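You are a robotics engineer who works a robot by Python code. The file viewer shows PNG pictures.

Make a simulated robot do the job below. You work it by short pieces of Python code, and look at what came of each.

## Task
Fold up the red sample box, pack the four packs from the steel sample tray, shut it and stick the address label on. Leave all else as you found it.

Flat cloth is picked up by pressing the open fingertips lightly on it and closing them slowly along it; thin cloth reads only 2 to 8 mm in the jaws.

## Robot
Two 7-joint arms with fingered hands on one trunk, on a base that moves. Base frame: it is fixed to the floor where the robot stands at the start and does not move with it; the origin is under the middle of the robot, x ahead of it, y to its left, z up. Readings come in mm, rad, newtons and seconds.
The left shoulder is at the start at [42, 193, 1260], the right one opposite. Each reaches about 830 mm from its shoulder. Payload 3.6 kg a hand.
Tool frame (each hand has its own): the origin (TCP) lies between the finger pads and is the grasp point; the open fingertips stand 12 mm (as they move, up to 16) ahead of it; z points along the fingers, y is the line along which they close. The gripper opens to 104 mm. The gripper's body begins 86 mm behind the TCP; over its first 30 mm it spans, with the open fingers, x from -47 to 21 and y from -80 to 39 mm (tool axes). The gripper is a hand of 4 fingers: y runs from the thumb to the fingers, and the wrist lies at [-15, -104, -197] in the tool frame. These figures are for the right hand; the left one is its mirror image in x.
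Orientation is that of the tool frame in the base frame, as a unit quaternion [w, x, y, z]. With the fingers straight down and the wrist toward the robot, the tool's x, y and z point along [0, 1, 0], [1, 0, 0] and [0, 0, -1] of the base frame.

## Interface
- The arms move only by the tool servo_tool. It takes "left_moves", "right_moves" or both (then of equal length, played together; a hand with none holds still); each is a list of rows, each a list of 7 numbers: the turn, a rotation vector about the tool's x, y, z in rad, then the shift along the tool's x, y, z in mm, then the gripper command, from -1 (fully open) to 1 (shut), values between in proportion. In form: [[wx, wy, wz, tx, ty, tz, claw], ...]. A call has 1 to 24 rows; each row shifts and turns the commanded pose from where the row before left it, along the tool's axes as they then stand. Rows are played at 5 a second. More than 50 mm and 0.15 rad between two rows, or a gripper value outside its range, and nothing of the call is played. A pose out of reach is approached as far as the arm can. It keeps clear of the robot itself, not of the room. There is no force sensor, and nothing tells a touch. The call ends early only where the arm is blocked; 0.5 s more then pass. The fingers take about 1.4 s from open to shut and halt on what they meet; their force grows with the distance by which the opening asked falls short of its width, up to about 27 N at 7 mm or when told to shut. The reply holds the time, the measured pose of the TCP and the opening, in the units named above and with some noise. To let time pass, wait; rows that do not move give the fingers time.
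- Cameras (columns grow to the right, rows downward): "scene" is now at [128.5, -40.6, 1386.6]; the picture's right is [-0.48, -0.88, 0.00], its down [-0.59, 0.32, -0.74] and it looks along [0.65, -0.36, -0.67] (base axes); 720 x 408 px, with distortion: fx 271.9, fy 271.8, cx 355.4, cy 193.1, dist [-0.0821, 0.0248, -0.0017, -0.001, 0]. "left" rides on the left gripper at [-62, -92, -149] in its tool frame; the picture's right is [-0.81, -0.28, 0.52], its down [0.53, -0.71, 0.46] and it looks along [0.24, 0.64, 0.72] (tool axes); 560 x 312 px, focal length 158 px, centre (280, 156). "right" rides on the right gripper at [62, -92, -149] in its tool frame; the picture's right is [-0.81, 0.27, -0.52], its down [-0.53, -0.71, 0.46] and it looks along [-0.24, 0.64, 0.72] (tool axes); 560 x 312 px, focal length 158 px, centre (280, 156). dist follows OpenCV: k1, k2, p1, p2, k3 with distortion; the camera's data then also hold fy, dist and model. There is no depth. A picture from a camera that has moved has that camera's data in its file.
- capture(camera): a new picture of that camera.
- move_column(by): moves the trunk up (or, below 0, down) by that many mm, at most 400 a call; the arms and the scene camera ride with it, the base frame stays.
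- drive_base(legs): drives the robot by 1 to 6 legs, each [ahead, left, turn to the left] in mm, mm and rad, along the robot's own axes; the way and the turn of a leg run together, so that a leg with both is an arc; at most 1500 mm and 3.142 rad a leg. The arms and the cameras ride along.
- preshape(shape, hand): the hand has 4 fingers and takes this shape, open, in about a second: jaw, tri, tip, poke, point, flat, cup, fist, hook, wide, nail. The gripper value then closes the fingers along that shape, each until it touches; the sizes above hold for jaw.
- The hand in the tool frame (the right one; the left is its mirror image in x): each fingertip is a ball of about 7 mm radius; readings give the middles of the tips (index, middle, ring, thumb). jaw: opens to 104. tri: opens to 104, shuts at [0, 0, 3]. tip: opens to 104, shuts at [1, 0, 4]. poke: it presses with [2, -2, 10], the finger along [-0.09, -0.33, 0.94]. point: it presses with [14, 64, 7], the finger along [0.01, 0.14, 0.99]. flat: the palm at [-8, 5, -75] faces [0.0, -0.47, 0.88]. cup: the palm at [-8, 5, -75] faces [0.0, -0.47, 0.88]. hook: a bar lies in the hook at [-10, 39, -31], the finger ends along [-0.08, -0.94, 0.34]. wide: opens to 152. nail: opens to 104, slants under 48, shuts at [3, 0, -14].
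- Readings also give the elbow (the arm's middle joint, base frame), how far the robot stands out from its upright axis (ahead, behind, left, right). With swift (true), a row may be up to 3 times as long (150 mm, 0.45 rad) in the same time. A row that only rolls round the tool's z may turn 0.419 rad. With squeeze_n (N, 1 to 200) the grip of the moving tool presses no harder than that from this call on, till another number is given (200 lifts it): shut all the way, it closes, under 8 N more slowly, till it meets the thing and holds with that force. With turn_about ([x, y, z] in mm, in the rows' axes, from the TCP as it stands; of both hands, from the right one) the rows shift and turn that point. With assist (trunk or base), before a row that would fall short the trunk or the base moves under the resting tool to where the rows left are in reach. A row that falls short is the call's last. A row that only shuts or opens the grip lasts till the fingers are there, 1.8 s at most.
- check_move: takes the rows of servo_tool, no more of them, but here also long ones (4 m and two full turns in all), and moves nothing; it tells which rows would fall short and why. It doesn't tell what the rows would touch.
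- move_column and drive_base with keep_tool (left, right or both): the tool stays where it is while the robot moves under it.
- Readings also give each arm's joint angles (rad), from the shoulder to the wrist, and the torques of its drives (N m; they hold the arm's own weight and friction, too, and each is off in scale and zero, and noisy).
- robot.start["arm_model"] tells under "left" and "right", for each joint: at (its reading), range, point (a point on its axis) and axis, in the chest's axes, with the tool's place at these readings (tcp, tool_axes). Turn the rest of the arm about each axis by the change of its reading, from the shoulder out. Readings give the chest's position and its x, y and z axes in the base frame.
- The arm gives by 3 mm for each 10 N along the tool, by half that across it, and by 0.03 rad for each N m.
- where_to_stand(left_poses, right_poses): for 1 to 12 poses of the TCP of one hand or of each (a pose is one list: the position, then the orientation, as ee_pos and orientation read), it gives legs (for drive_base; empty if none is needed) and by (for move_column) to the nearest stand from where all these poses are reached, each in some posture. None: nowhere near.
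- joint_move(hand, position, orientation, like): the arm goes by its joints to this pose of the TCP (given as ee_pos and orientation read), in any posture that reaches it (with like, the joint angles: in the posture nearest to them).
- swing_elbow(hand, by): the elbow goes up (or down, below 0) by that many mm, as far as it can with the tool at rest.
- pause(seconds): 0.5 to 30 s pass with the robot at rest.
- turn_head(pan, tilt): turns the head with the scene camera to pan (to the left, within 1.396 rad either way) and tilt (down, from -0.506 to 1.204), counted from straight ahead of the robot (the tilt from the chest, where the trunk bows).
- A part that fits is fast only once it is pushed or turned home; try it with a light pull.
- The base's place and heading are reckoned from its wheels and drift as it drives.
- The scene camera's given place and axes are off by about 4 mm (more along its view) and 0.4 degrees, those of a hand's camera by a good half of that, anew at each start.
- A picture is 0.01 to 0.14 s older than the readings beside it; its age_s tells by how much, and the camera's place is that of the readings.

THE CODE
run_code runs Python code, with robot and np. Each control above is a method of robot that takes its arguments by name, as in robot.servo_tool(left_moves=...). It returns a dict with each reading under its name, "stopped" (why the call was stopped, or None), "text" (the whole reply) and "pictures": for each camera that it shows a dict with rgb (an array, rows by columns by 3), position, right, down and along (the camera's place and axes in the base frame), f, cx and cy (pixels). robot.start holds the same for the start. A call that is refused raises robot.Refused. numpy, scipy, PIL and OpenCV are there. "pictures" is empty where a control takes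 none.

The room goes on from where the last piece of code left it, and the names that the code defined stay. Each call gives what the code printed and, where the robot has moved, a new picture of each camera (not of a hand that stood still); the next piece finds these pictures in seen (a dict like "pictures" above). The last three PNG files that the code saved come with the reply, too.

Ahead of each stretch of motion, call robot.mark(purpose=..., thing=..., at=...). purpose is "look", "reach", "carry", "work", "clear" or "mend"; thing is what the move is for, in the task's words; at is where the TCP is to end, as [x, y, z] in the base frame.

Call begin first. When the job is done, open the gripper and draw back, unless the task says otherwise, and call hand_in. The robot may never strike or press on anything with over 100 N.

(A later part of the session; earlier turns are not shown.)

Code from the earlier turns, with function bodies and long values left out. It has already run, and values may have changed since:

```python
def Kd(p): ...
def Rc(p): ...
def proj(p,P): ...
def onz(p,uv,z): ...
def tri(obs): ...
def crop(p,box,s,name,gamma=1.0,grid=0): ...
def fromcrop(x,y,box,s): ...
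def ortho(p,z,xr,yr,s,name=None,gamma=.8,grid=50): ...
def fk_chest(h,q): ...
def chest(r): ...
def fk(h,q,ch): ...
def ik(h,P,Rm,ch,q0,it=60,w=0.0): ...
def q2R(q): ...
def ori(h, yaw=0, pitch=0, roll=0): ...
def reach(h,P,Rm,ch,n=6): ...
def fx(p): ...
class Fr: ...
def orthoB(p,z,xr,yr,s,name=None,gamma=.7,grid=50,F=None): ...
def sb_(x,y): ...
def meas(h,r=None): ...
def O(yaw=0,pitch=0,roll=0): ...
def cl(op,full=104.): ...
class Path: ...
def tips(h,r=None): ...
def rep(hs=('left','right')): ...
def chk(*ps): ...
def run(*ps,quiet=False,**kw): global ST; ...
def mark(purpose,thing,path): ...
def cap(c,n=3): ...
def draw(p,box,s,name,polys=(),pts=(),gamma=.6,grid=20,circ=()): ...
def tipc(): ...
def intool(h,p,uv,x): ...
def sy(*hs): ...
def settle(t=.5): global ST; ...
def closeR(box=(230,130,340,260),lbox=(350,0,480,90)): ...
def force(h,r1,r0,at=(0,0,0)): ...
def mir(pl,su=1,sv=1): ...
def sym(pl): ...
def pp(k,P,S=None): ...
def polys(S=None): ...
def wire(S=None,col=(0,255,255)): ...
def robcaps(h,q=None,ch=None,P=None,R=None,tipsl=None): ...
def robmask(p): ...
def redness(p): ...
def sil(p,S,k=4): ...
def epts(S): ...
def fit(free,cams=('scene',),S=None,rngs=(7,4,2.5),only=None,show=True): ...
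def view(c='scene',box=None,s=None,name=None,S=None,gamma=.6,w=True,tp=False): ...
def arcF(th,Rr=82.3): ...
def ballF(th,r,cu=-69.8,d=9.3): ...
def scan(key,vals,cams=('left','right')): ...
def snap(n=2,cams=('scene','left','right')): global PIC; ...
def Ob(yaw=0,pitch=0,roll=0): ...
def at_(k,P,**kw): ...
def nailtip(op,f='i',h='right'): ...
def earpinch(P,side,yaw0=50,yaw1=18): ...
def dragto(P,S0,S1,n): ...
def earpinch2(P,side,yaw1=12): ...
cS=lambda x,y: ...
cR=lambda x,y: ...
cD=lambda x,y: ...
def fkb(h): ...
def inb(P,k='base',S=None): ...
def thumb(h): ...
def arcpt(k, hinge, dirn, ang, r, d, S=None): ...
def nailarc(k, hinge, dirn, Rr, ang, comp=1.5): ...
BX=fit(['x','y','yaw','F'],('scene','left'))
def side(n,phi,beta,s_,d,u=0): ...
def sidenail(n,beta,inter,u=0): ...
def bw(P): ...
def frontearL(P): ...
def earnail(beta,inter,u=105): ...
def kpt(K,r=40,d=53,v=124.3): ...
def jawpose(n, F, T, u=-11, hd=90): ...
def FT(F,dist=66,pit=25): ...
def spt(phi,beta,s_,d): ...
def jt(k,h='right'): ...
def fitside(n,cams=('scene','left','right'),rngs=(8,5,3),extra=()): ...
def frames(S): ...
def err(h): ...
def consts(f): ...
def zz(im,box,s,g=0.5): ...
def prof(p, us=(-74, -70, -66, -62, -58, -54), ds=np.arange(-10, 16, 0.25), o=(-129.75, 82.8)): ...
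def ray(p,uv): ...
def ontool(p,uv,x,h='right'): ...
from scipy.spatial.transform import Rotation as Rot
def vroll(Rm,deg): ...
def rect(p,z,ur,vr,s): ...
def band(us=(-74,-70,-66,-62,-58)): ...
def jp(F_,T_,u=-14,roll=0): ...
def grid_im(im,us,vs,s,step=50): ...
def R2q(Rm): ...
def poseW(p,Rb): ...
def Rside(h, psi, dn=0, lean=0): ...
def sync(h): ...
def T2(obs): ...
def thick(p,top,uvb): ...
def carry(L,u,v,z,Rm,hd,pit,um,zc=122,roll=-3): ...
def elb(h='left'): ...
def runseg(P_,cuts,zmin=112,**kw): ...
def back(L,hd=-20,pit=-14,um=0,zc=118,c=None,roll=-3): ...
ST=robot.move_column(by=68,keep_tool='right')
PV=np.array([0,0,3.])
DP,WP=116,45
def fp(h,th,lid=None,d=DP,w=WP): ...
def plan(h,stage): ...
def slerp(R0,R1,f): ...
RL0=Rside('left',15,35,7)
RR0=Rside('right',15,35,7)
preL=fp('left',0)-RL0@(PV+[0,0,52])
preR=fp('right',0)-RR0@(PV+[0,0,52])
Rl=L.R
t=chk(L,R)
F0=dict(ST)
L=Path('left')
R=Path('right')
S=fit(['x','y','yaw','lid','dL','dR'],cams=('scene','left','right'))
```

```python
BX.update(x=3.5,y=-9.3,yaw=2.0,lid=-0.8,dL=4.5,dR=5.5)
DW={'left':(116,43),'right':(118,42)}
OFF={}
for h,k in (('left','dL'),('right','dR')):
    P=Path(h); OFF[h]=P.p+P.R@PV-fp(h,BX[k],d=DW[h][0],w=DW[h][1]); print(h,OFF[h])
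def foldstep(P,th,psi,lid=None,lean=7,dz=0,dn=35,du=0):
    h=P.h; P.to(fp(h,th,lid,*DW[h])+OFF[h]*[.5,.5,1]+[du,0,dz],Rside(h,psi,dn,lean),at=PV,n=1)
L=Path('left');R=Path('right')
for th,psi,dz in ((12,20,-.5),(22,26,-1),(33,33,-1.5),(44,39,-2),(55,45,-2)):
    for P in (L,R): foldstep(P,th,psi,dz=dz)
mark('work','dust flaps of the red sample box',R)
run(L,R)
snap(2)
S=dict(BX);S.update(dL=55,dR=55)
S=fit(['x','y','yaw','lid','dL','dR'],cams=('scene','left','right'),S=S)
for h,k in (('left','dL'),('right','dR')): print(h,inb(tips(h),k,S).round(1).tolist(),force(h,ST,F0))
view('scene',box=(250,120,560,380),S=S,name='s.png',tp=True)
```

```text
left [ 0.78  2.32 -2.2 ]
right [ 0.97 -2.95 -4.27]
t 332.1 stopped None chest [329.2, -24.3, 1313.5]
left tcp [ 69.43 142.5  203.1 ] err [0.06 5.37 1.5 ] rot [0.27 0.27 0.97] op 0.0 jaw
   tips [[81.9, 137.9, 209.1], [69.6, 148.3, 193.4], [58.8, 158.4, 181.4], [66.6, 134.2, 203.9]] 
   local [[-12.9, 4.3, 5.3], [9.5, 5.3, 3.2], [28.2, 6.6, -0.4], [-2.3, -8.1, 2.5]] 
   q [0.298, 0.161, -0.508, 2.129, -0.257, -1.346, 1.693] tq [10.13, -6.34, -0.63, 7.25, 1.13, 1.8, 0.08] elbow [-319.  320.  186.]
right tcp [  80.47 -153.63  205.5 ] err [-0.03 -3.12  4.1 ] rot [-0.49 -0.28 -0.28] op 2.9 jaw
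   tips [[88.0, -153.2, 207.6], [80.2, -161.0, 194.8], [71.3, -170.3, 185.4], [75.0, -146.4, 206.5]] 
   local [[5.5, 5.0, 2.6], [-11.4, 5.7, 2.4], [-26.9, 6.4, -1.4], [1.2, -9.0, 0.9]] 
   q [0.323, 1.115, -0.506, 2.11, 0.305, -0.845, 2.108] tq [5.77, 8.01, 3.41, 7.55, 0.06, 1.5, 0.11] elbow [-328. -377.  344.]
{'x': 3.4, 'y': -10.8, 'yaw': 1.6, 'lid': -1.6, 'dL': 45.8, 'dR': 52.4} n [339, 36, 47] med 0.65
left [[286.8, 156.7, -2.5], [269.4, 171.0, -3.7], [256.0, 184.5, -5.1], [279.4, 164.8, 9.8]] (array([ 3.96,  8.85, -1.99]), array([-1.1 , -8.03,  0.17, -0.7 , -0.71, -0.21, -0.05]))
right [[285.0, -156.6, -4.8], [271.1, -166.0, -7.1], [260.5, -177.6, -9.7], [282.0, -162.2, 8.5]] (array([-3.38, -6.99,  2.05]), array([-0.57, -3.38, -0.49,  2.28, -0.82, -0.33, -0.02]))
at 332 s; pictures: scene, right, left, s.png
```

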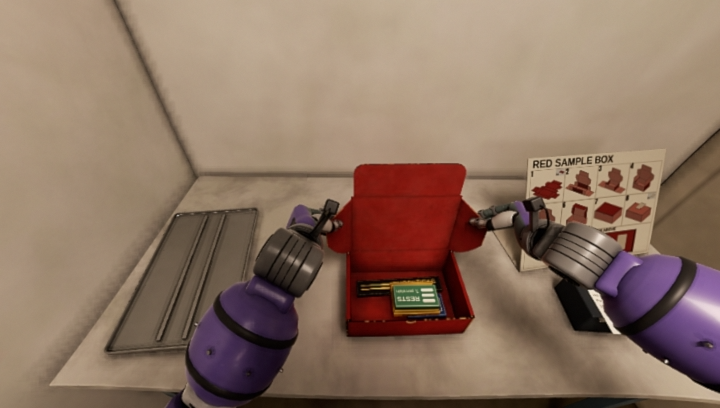

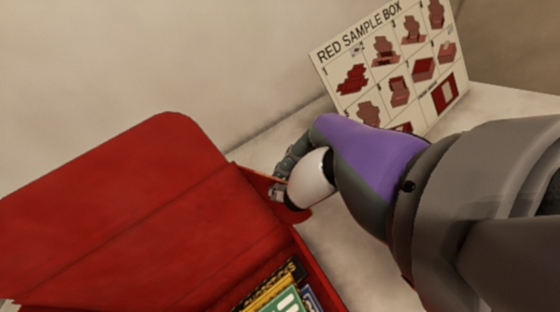

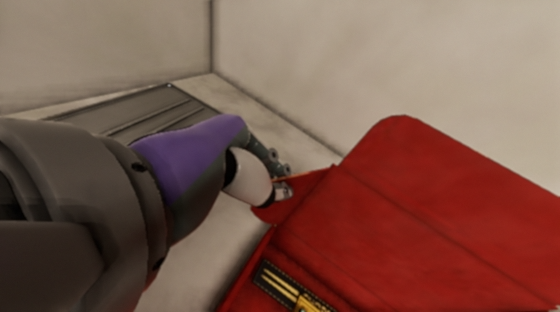

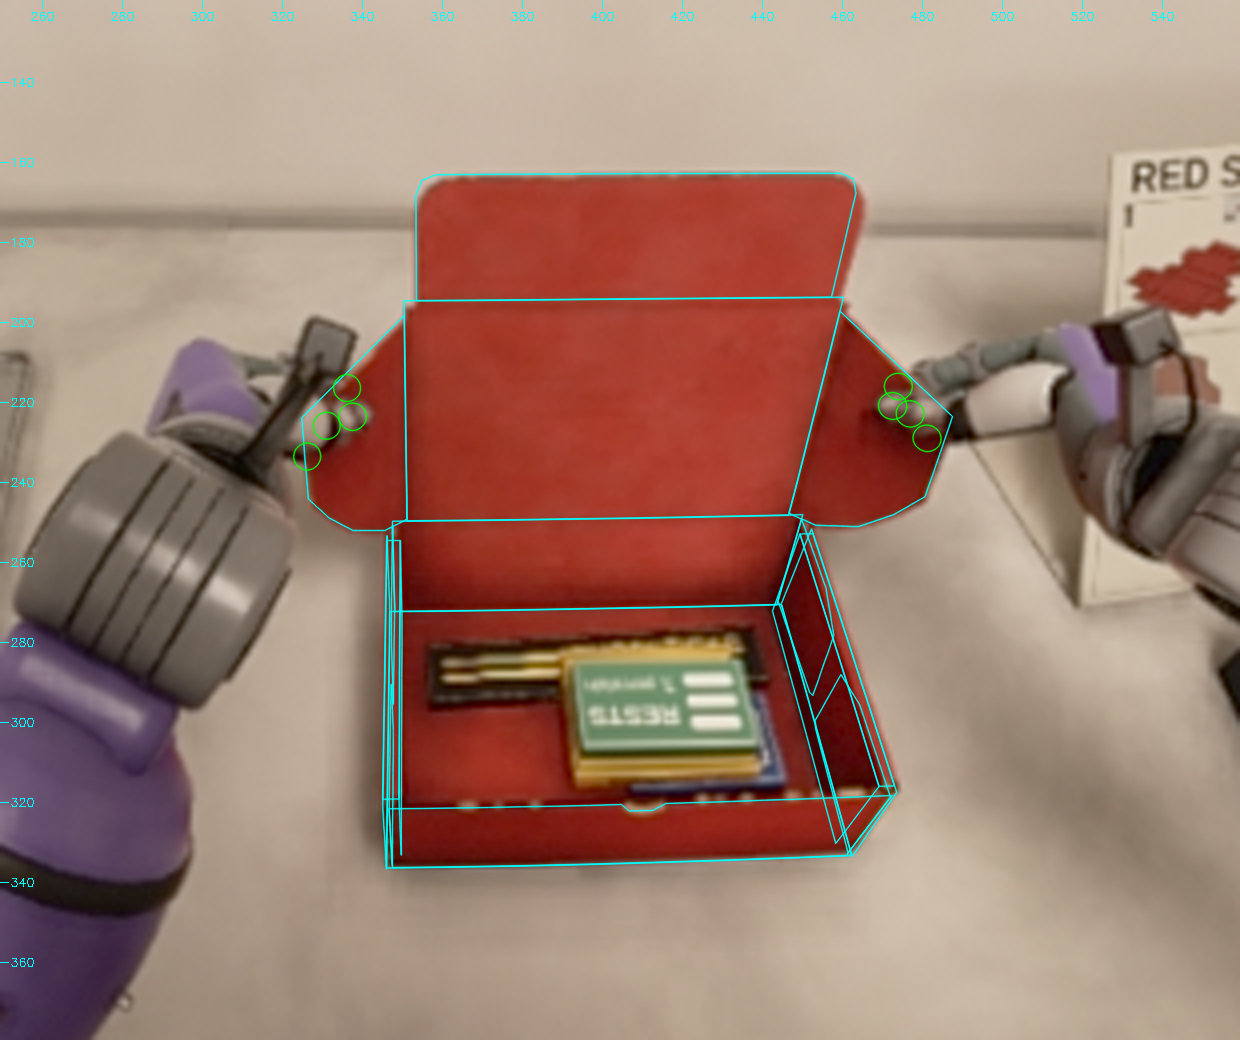

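```python
BX.update(x=3.4,y=-10.3,yaw=1.9,lid=-1.2,dL=48,dR=52)
DW={'left':(116,45),'right':(118,43)}
OFF={'left':np.array([0,0,-2.]),'right':np.array([0,0,-4.])}
L=Path('left');R=Path('right')
for th,psi in ((66,51),(77,57),(88,63),(98,68)):
    for P in (L,R): foldstep(P,th,psi,dz=-2)
t=chk(L,R)
if 'every row' in t:
    mark('work','dust flaps of the red sample box',R)
    run(L,R)
    snap(2)
    S=dict(BX);S.update(dL=92,dR=92)
    S=fit(['x','y','yaw','lid','dL','dR'],cams=('scene','left','right'),S=S)
    for h,k in (('left','dL'),('right','dR')): print(h,inb(tips(h),k,S).round(1).tolist(),force(h,ST,F0))
    view('scene',box=(250,120,560,380),S=S,name='s.png',tp=True);view('left',S=S,name='l.png',tp=True); view('right',S=S,name='r.png',tp=True)
```

```text
check 4 : every row is in reach
left fingertips at the last pose, as now bent (base frame): [[814.0, -65.0, 1033.0], [799.0, -58.0, 1017.0], [787.0, -50.0, 1005.0], [801.0, -73.0, 1026.0]]
right fingertips at the last pose, as now bent (base frame): [[794.0, -290.0, 1029.0], [784.0, -292.0, 1017.0], [771.0, -297.0, 1008.0], [786.0, -279.0, 1028.0]]
t 333.5 stopped None chest [327.0, -24.5, 1312.0]
left tcp [ 60.88 108.63 204.7 ] err [-0.36  5.79  1.37] rot [ 0.49 -0.18  0.89] op 0.0 jaw
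   tips [[72.0, 113.4, 206.8], [58.8, 114.6, 195.3], [44.9, 118.8, 184.6], [62.5, 100.5, 205.0]] 
   local [[-7.7, 8.1, 5.1], [9.5, 5.3, 3.2], [27.1, 5.1, -0.6], [-2.8, -7.2, 3.1]] 
   q [0.428, -0.003, -0.799, 1.946, -0.71, -1.705, 2.082] tq [9.03, -10.87, -0.46, 6.2, 1.34, 1.53, -0.03] elbow [-286.  262.  195.]
right tcp [  71.62 -124.34  206.6 ] err [ 0.75 -4.78  3.57] rot [-0.35 -0.55 -0.72] op 0.6 jaw
   tips [[82.2, -128.6, 209.2], [68.5, -129.9, 195.6], [56.6, -136.9, 187.0], [72.1, -115.6, 207.7]] 
   local [[7.5, 8.0, 4.2], [-11.5, 4.3, 3.3], [-26.9, 6.4, -1.4], [3.2, -7.9, 2.4]] 
   q [0.387, 0.75, -0.597, 2.218, -0.127, -1.497, 2.274] tq [5.17, 2.03, 0.66, 8.12, 0.66, 2.04, -0.12] elbow [-303. -302.  264.]
{'x': 6.3, 'y': -10.6, 'yaw': 0.9, 'lid': -1.8, 'dL': 83.8, 'dR': 94.3} n [176, 23, 23] med 0.39
left [[282.1, 159.0, -2.0], [268.7, 170.3, -2.1], [256.1, 182.8, -5.2], [278.8, 166.9, 11.8]] (array([16.06, 11.68, -6.84]), array([-0.96, -9.44,  2.66, -3.8 , -0.51, -0.21, -0.  ]))
right [[285.5, -152.1, -5.4], [269.9, -163.5, -7.4], [259.6, -173.5, -14.9], [282.5, -162.6, 7.1]] (array([  9.37, -10.99,  -5.23]), array([-0.98, -7.93, -1.53, -0.75, -1.04, -0.29, -0.15]))
at 334 s; pictures: scene, right, left, s.png, l.png, r.png
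```

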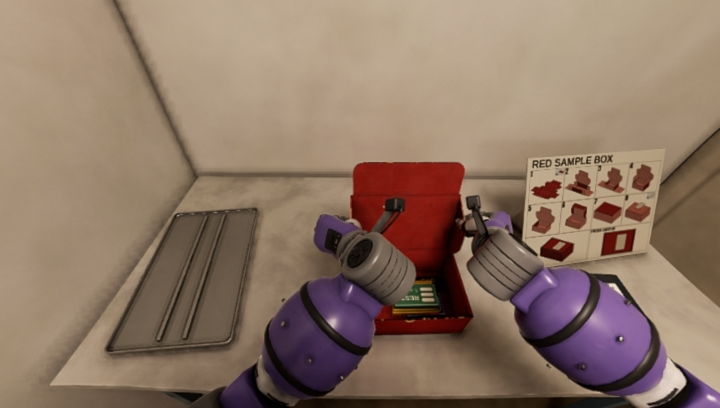

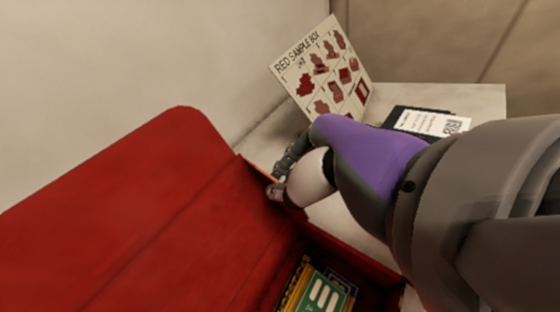

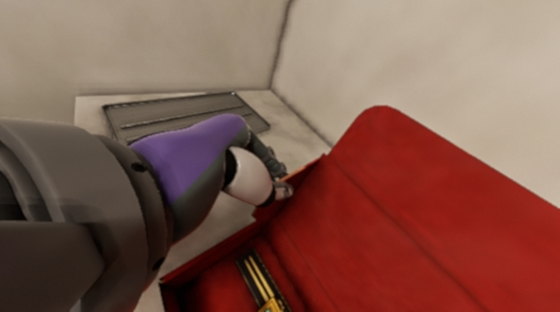

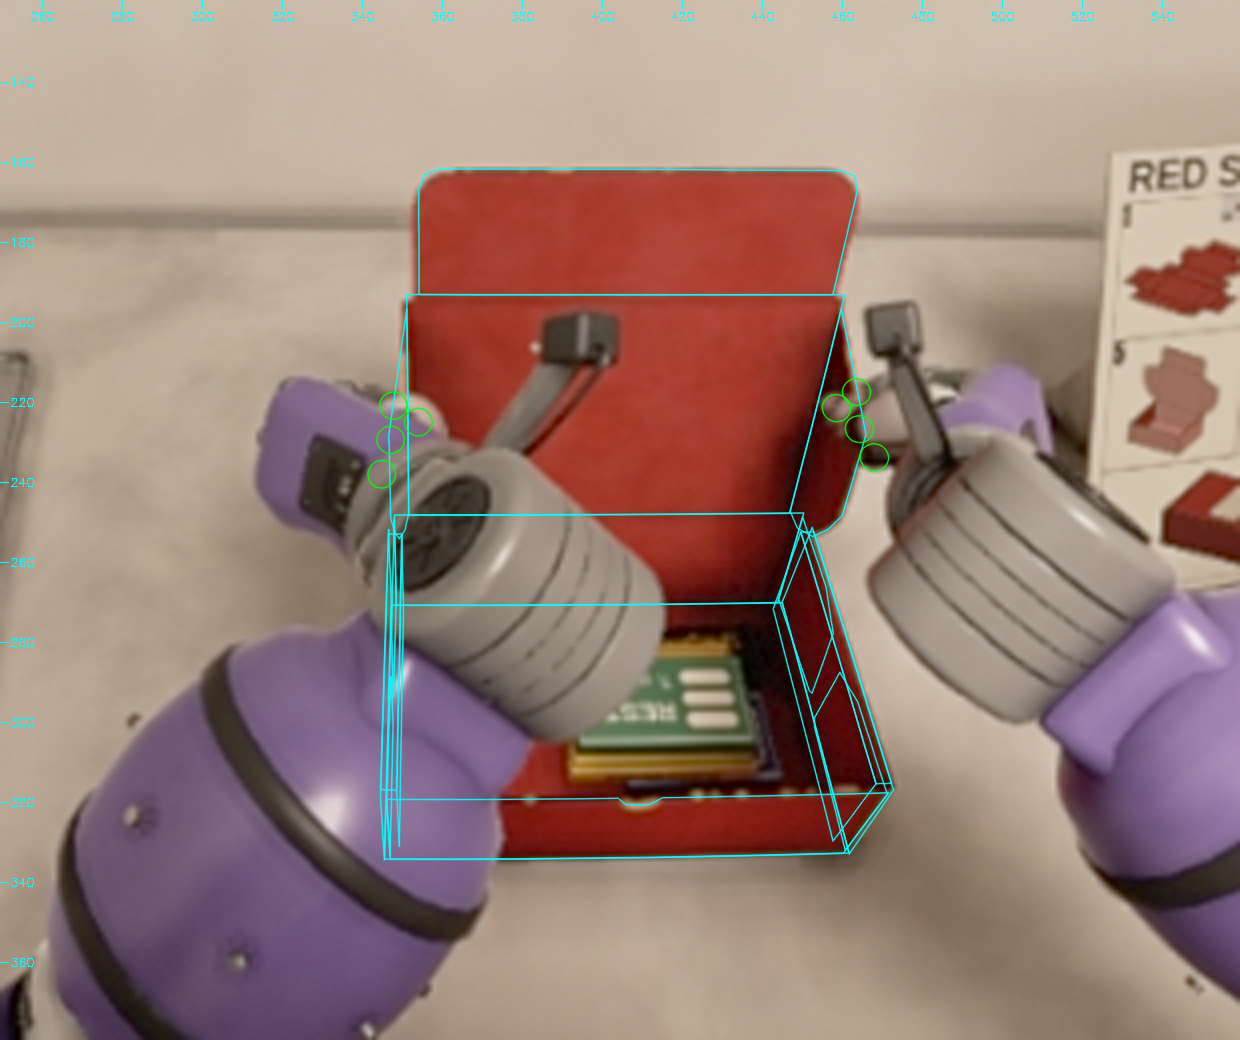

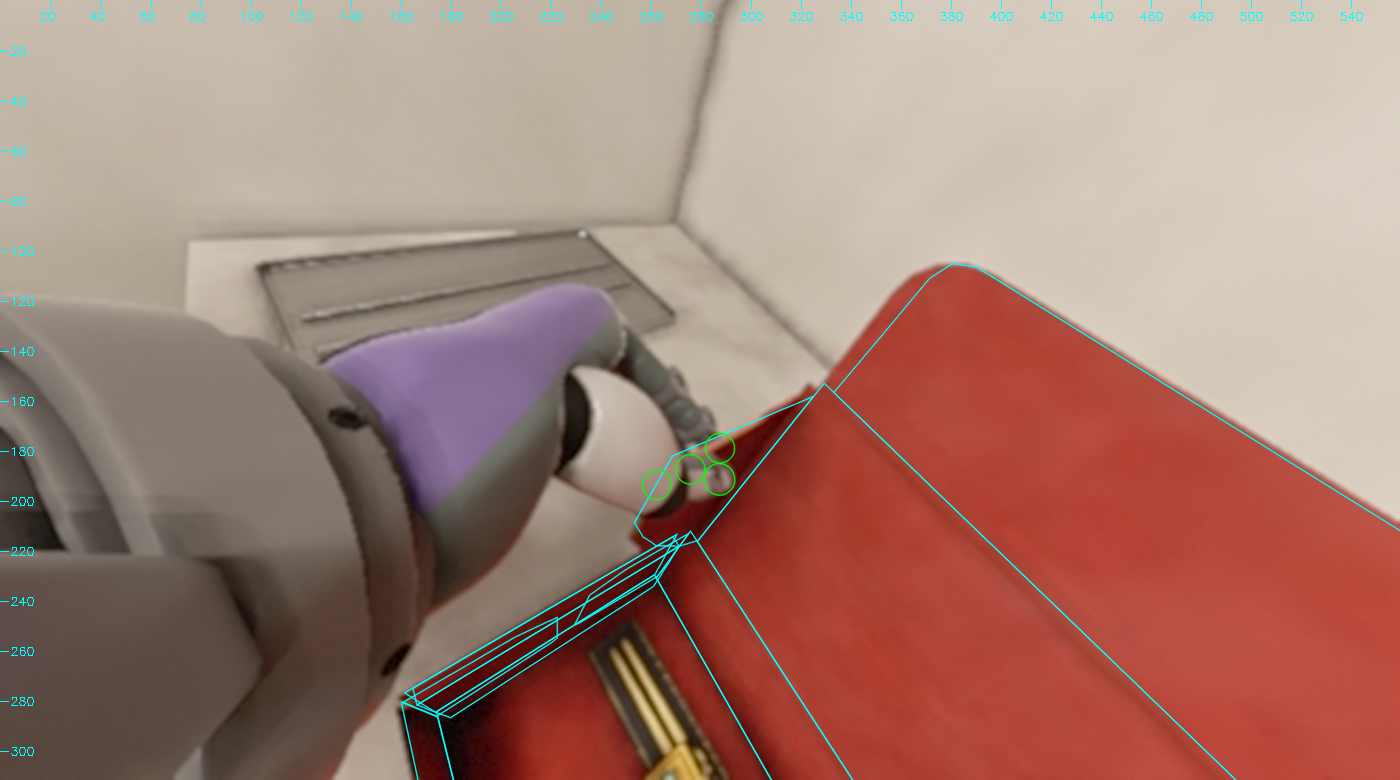

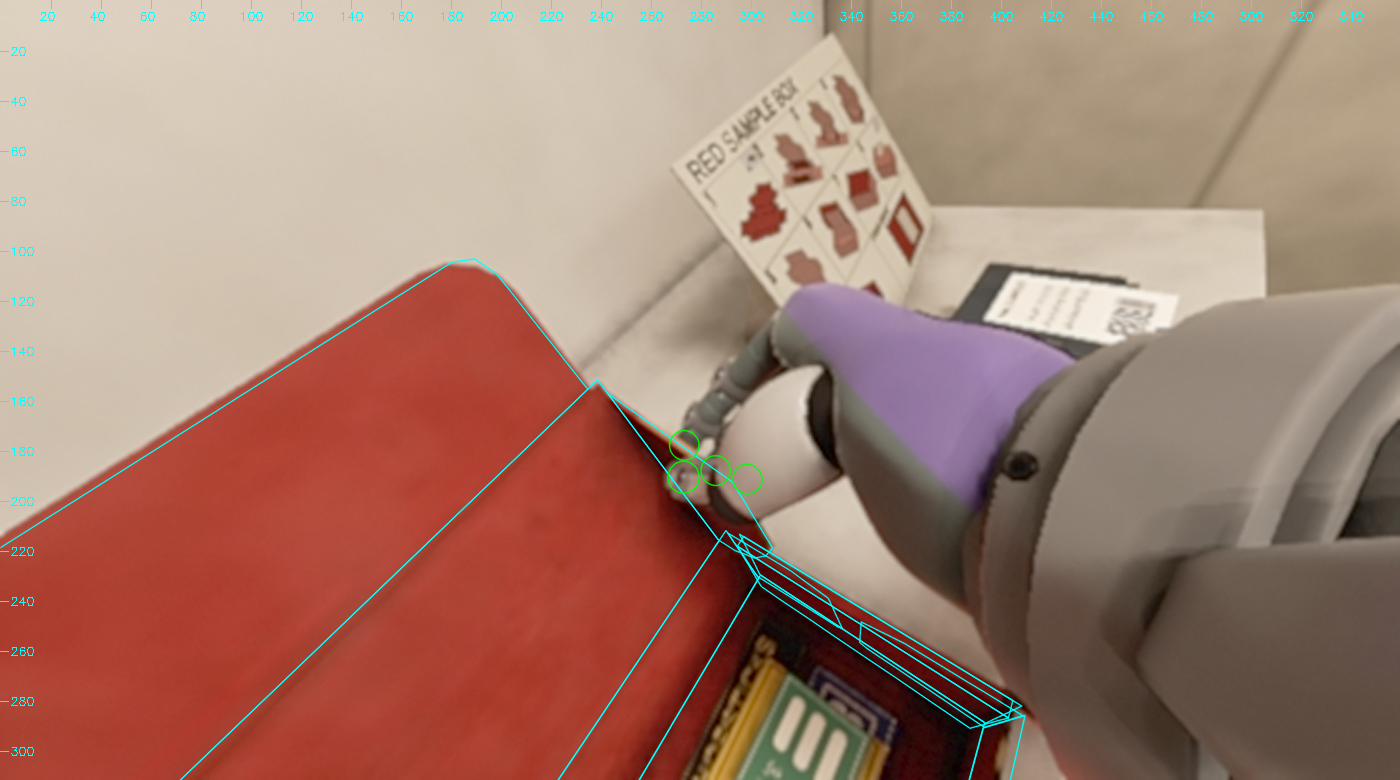

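```python
BX.update(x=5.5,y=-10.4,yaw=1.3,lid=-1.8,dL=88,dR=92)
HG=pp('lid',(164.5,0)); AXV=frames(BX)['base'][0][:,1]
G0={h:Path(h).p+Path(h).R@PV for h in ('left','right')}
print(HG,AXV,G0)
def lidstep(P,a,inw,psi,lean,dz=0,du=0):
    h=P.h; sg=1 if h=='left' else -1
    p=HG+Rot.from_rotvec(-AXV*np.radians(a)).apply(G0[h]-HG)-sg*inw*AXV+[du,0,dz]
    P.to(p,Rside(h,psi,35,lean),at=PV,n=1)
L=Path('left');R=Path('right')
for a,f in ((4,.6),(11,1),(19,1),(27,1)):
    lidstep(L,a,7*f,68-a*.1,7-a*.45,dz=-.5); lidstep(R,a,4.5*f,68-a*.1,7-a*.45,dz=-1.5)
t=chk(L,R)
if 'every row' in t:
    mark('work','lid of the red sample box',R)
    run(L,R)
    snap(2)
    S=dict(BX);S.update(dL=96,dR=96,lid=25)
    S=fit(['x','y','yaw','lid','dL','dR'],cams=('scene','left','right'),S=S)
    for h,k in (('left','dL'),('right','dR')): print(h,inb(tips(h),k,S).round(1).tolist(),force(h,ST,F0))
    view('scene',box=(250,120,560,380),S=S,name='s.png',tp=True);view('left',box=(140,80,420,312),s=4,S=S,name='l.png',w=False); view('right',box=(140,80,420,312),s=4,S=S,name='r.png',w=False)
```

```text
[96.65 -8.33 84.18] [-0.02  1.    0.  ] {'left': array([ 63.32, 101.99, 201.35]), 'right': array([  72.89, -118.57,  201.04])}
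check 4 : every row is in reach
left fingertips at the last pose, as now bent (base frame): [[761.0, -63.0, 1003.0], [751.0, -60.0, 989.0], [740.0, -53.0, 975.0], [751.0, -74.0, 1000.0]]
right fingertips at the last pose, as now bent (base frame): [[747.0, -283.0, 1005.0], [735.0, -283.0, 989.0], [726.0, -289.0, 978.0], [737.0, -269.0, 1002.0]]
t 334.9 stopped None chest [326.4, -24.3, 1313.5]
left tcp [ 11.72 101.06 181.6 ] err [0.46 6.23 6.  ] rot [ 0.48 -1.05  1.7 ] op 0.0 jaw
   tips [[23.2, 107.3, 184.6], [12.4, 106.4, 171.6], [1.1, 112.0, 158.6], [11.7, 92.4, 181.8]] 
   local [[-6.3, 10.2, 6.1], [9.6, 4.7, 3.9], [27.1, 5.1, -0.6], [-2.1, -8.0, 2.4]] 
   q [0.258, 0.134, -0.981, 1.997, -0.965, -1.543, 2.353] tq [4.07, -8.99, -1.78, 4.19, 2.28, 2.45, -0.25] elbow [-342.  303.  178.]
right tcp [  19.29 -121.7   182.6 ] err [-0.96 -5.41  6.2 ] rot [-0.46 -1.11 -1.46] op 0.6 jaw
   tips [[30.6, -125.5, 187.9], [18.2, -127.6, 171.2], [9.3, -134.6, 160.2], [18.4, -113.3, 182.3]] 
   local [[8.5, 8.4, 5.2], [-11.8, 4.3, 2.8], [-26.9, 6.4, -1.4], [1.4, -8.0, 2.3]] 
   q [0.091, 0.819, -0.644, 2.276, -0.564, -1.286, 2.566] tq [1.09, 2.12, -1.33, 7.71, 1.22, 2.89, -0.58] elbow [-371. -317.  261.]
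{'x': -3.7, 'y': -10.8, 'yaw': 1.8, 'lid': 21.9, 'dL': 91.7, 'dR': 103.0} n [84, 25, 32] med 0.29
left [[277.1, 149.3, -1.7], [267.3, 163.1, -1.6], [257.7, 177.0, -7.9], [277.5, 162.0, 12.4]] (array([12.85, 14.09,  2.1 ]), array([-2.55, -9.36,  3.  , -2.61, -0.33, -0.2 , -0.09]))
right [[280.3, -147.7, -6.4], [267.3, -163.1, -11.7], [259.1, -173.0, -20.9], [277.9, -163.0, 3.0]] (array([ 15.42, -14.32,  -1.22]), array([-1.11, -7.78,  0.42, -1.01, -0.75, -0.2 , -0.46]))
at 335 s; pictures: scene, right, left, s.png, l.png, r.png
```

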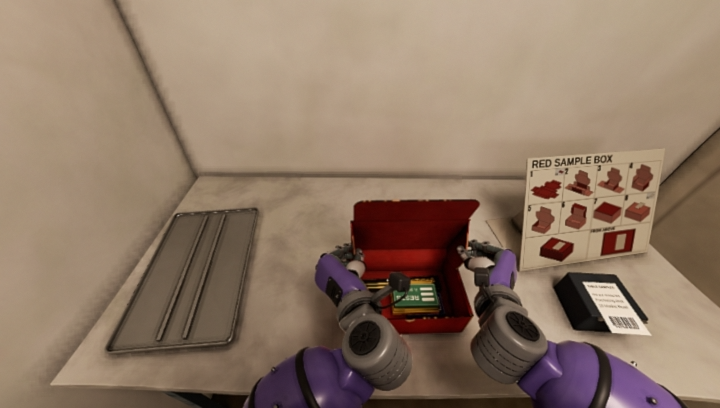

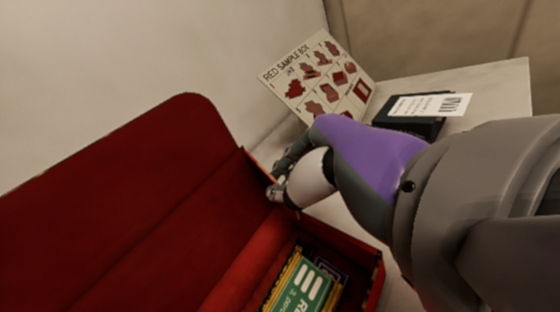

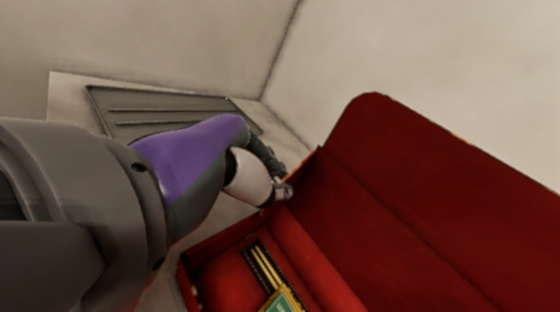

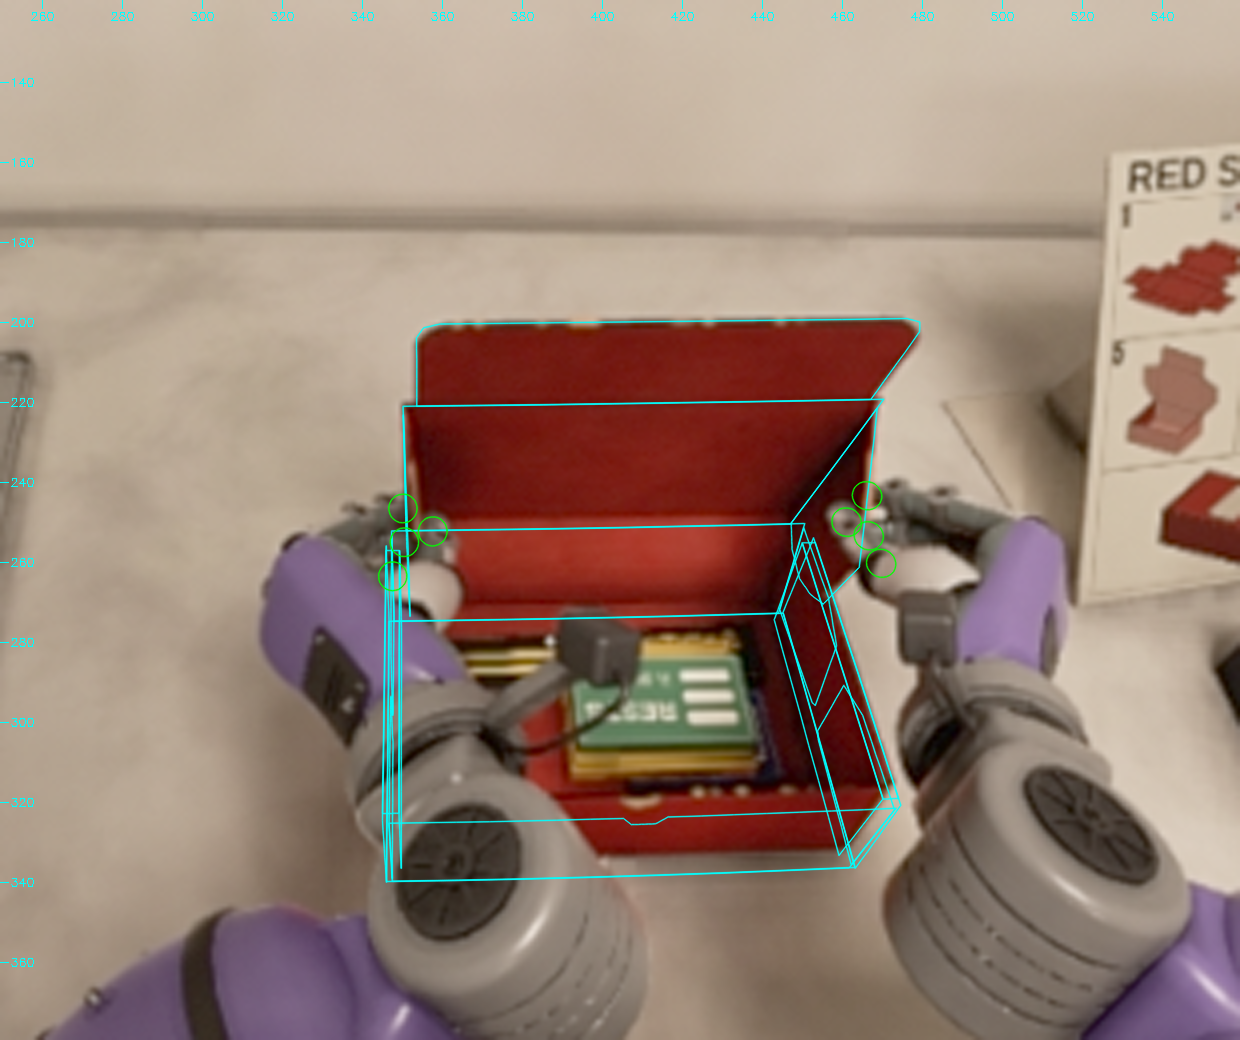

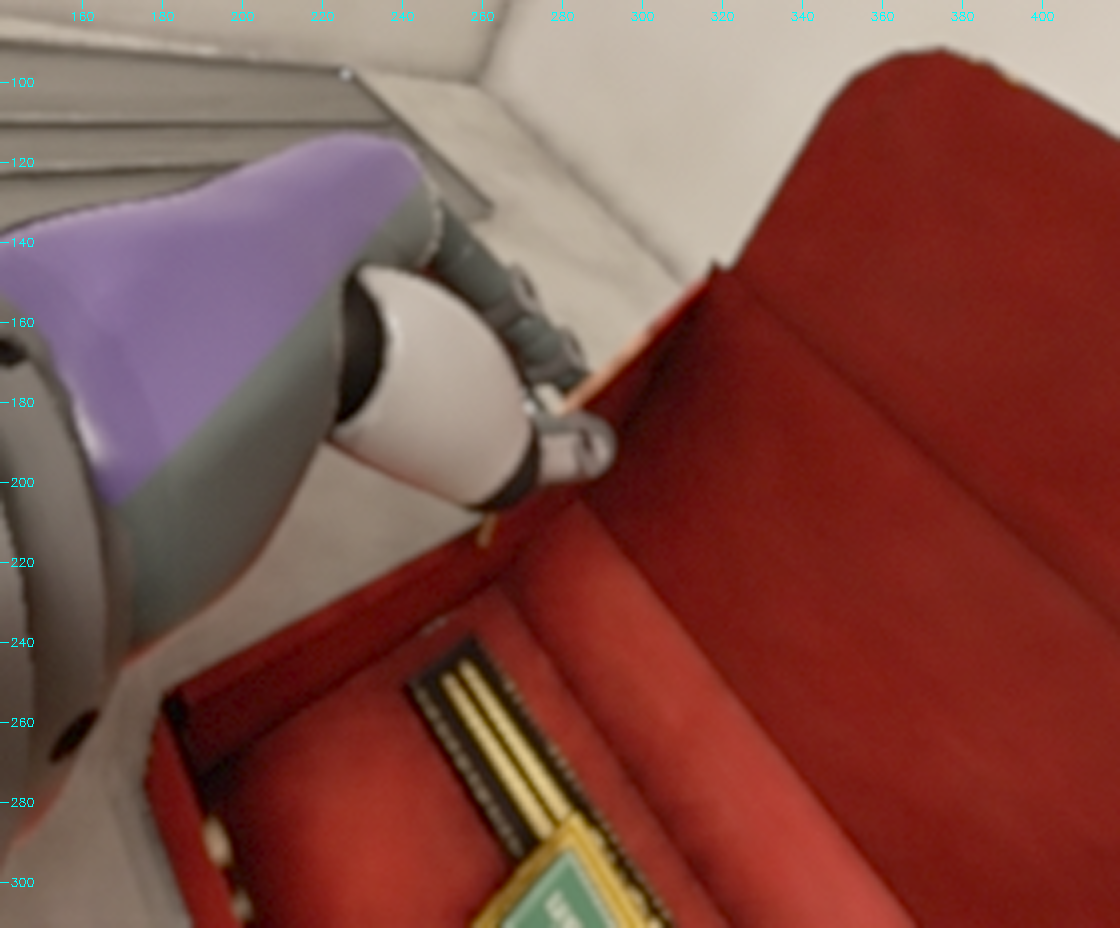

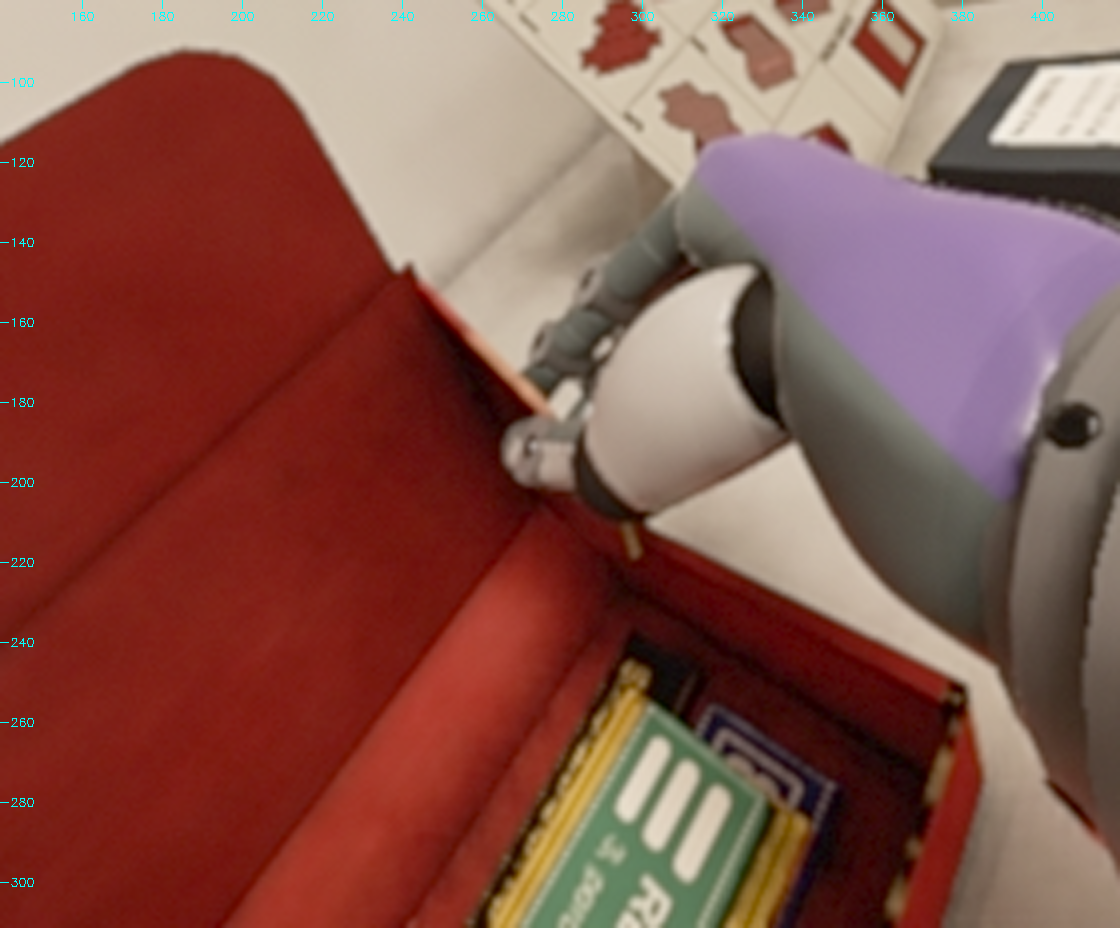

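```python
S=dict(BX);S.update(dL=96,dR=96,lid=17,K=89,x=7.5)
S=fit(['x','y','yaw','K','lid','dL','dR'],cams=('scene','left','right'),S=S)
for h,k in (('left','dL'),('right','dR')): print(h,inb(tips(h),k,S).round(1).tolist(),inb(tips(h),'base',S).round(1).tolist())
view('scene',box=(250,160,560,380),S=S,name='s.png',tp=True);view('left',box=(140,80,420,312),s=4,S=S,name='l.png'); view('right',box=(140,80,420,312),s=4,S=S,name='r.png')
```

```text
{'x': 6.7, 'y': -10.2, 'yaw': 1.5, 'K': 89.2, 'lid': 16.2, 'dL': 91.5, 'dR': 103.7} n [106, 26, 32] med 0.24
left [[277.3, 150.2, -1.4], [267.7, 164.1, -1.2], [258.1, 178.1, -7.4], [277.8, 162.8, 12.8]] [[19.6, 117.0, 183.3], [8.8, 116.4, 170.3], [-2.3, 122.3, 157.3], [7.7, 102.5, 180.5]]
right [[280.1, -147.4, -6.9], [267.4, -162.9, -12.4], [259.2, -172.7, -21.8], [277.9, -162.8, 2.2]] [[20.9, -115.9, 186.6], [8.5, -117.6, 169.9], [-0.7, -124.4, 158.9], [9.1, -103.4, 181.0]]
at 335 s; pictures: s.png, l.png, r.png
```

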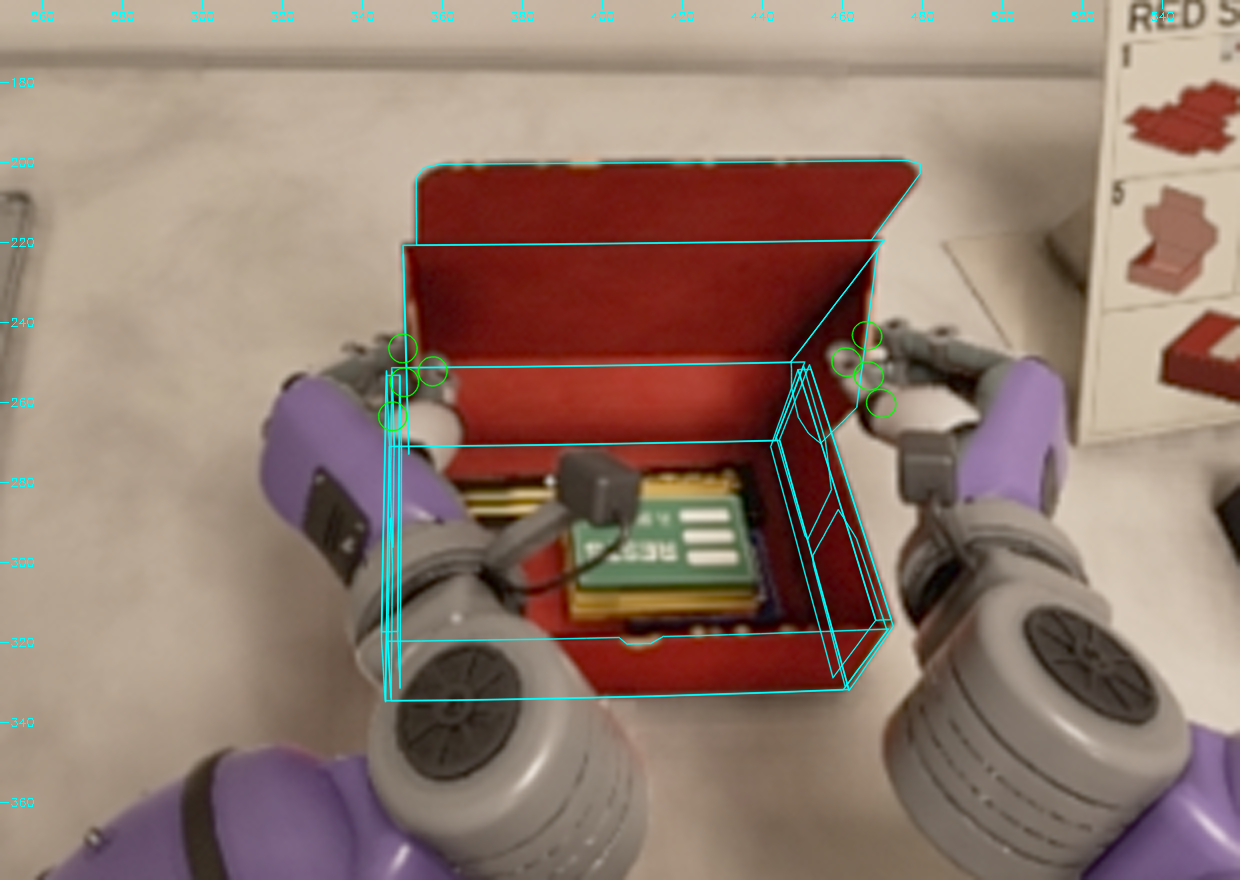

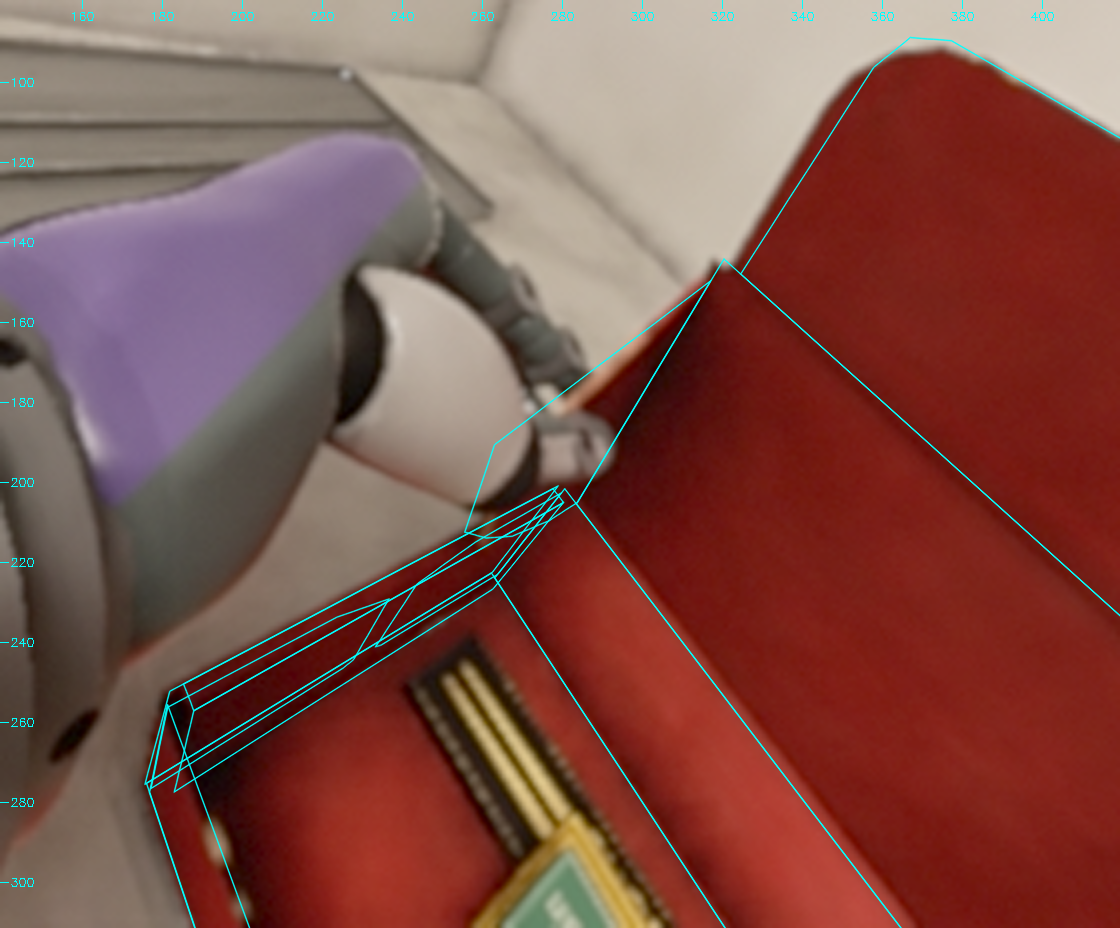

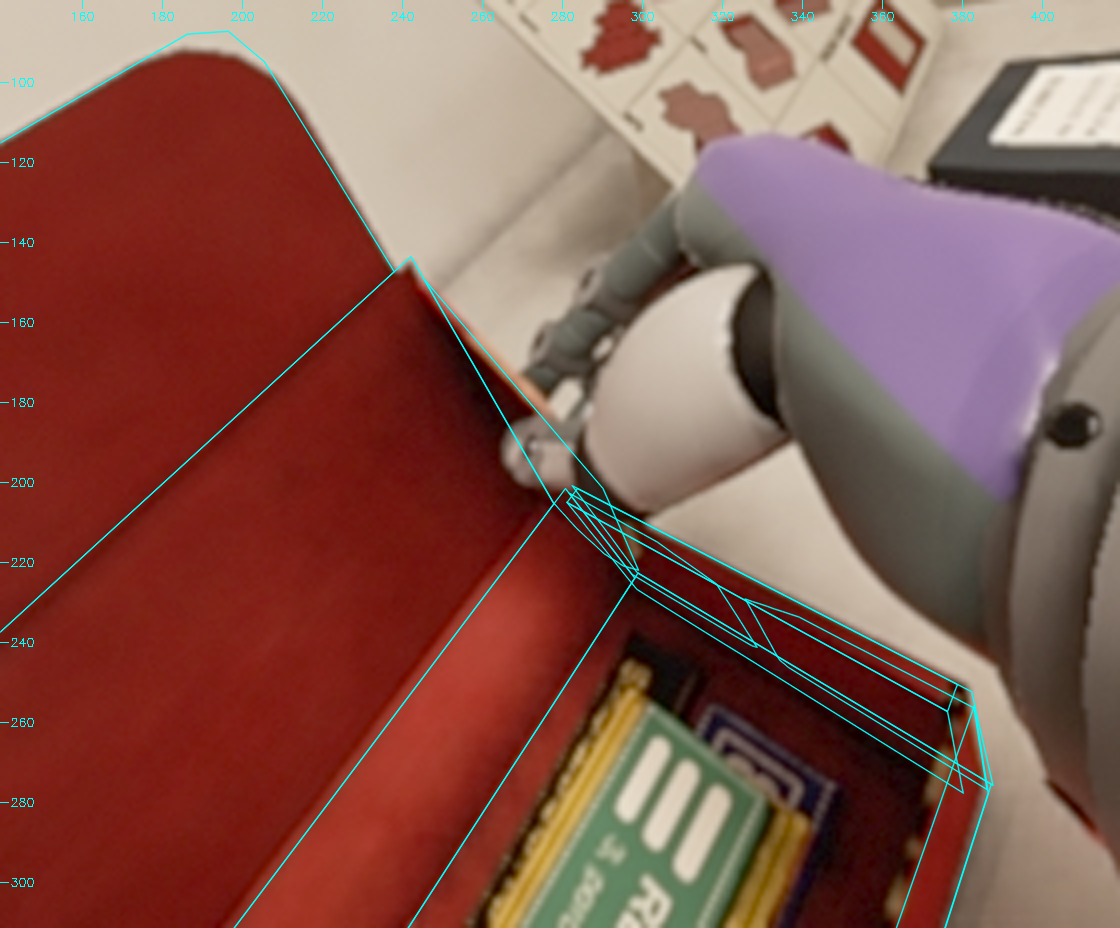

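```python
BX.update(x=6.7,y=-10.2,yaw=1.5,K=89.2,lid=16.2,dL=98,dR=99)
HG=pp('lid',(164.5,0)); AXV=frames(BX)['base'][0][:,1]
G0={h:Path(h).p+Path(h).R@PV for h in ('left','right')}
# rotate the measured pinch point, keep the present give of the arm as a constant offset
E={h:np.array([0,0,5.5]) for h in G0}
def lidstep2(P,a,inw,psi,lean):
    h=P.h; sg=1 if h=='left' else -1
    p=HG+Rot.from_rotvec(-AXV*np.radians(a)).apply(G0[h]+E[h]-HG)-sg*inw*AXV-E[h]
    P.to(p,Rside(h,psi,35,lean),at=PV,n=1)
L=Path('left');R=Path('right')
for a in (6,13,20,27,34):
    for P in (L,R): lidstep2(P,a,-a/34*1.0,65.3-a*.1,-5.2-a*.36)
print(L.p,R.p)
t=chk(L,R)
if 'every row' in t:
    mark('work','lid of the red sample box',R)
    run(L,R)
    snap(2)
    S=dict(BX);S.update(lid=48,K=90)
    S=fit(['x','y','yaw','K','lid'],cams=('scene','left','right'),S=S)
    for h,k in (('left','dL'),('right','dR')): print(h,inb(tips(h),k,S).round(1).tolist(),inb(tips(h),'base',S).round(1).tolist(),force(h,ST,F0))
    view('scene',box=(250,160,560,380),S=S,name='s.png',tp=True);view('left',box=(100,60,420,312),s=4,S=S,name='l.png',w=False); view('right',box=(140,60,460,312),s=4,S=S,name='r.png',w=False)
```

```text
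[-29.58  94.88 118.34] [ -21.56 -118.53  120.94]
check 5 : every row is in reach
left fingertips at the last pose, as now bent (base frame): [[722.0, -58.0, 947.0], [714.0, -56.0, 932.0], [706.0, -48.0, 916.0], [709.0, -70.0, 942.0]]
right fingertips at the last pose, as now bent (base frame): [[705.0, -280.0, 952.0], [697.0, -281.0, 935.0], [690.0, -288.0, 921.0], [694.0, -266.0, 945.0]]
t 336.3 stopped None chest [328.1, -24.3, 1312.8]
left tcp [-30.24 101.95 124.1 ] err [-0.66  7.06  5.76] rot [ 0.01 -0.76  1.73] op 0.0 jaw
   tips [[-19.3, 107.5, 129.5], [-27.2, 107.4, 114.6], [-35.2, 113.7, 99.7], [-30.2, 94.2, 122.1]] 
   local [[-6.3, 10.2, 6.1], [9.6, 4.7, 3.9], [27.1, 5.1, -0.6], [-0.1, -7.3, 3.3]] 
   q [0.166, 0.255, -1.133, 1.81, -1.265, -1.417, 2.775] tq [2.94, -6.15, -0.75, 5.93, 0.62, 2.96, -0.24] elbow [-377.  336.  178.]
right tcp [ -20.81 -123.02  126.7 ] err [ 0.75 -4.49  5.76] rot [ 0.37 -0.99 -0.87] op 2.3 jaw
   tips [[-8.6, -129.1, 133.8], [-18.3, -129.4, 117.8], [-25.0, -136.4, 102.8], [-22.7, -114.0, 125.1]] 
   local [[7.7, 11.9, 5.9], [-9.5, 5.5, 2.4], [-26.9, 6.4, -1.4], [0.5, -9.0, 2.4]] 
   q [-0.195, 0.737, -0.593, 2.058, -1.157, -0.988, 2.991] tq [0.28, 4.46, -1.38, 9.78, -0.93, 2.78, -0.49] elbow [-438. -302.  252.]
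{'x': 7.7, 'y': -9.8, 'yaw': 2.2, 'K': 83.7, 'lid': 55.1} n [220, 27, 21] med 0.19
left [[279.1, 156.0, -7.3], [275.2, 172.3, -9.8], [271.2, 187.5, -18.7], [282.7, 170.8, 3.6]] [[-22.5, 118.3, 128.2], [-30.4, 118.4, 113.3], [-38.2, 125.1, 98.4], [-33.9, 105.4, 120.8]] (array([13.37, 10.99,  0.89]), array([-3.28, -7.42,  3.36, -1.14, -0.15, -0.18, -0.25]))
right [[280.7, -151.6, -7.6], [277.4, -169.8, -10.5], [272.8, -184.4, -19.6], [285.1, -169.3, 5.3]] [[-20.9, -118.5, 132.5], [-30.6, -118.5, 116.5], [-37.5, -125.2, 101.5], [-34.4, -103.0, 123.8]] (array([ 23.79, -12.23,  -7.78]), array([-0.41, -6.81,  1.07,  0.84, -0.3 , -0.28, -0.71]))
at 336 s; pictures: scene, right, left, s.png, l.png, r.png
```

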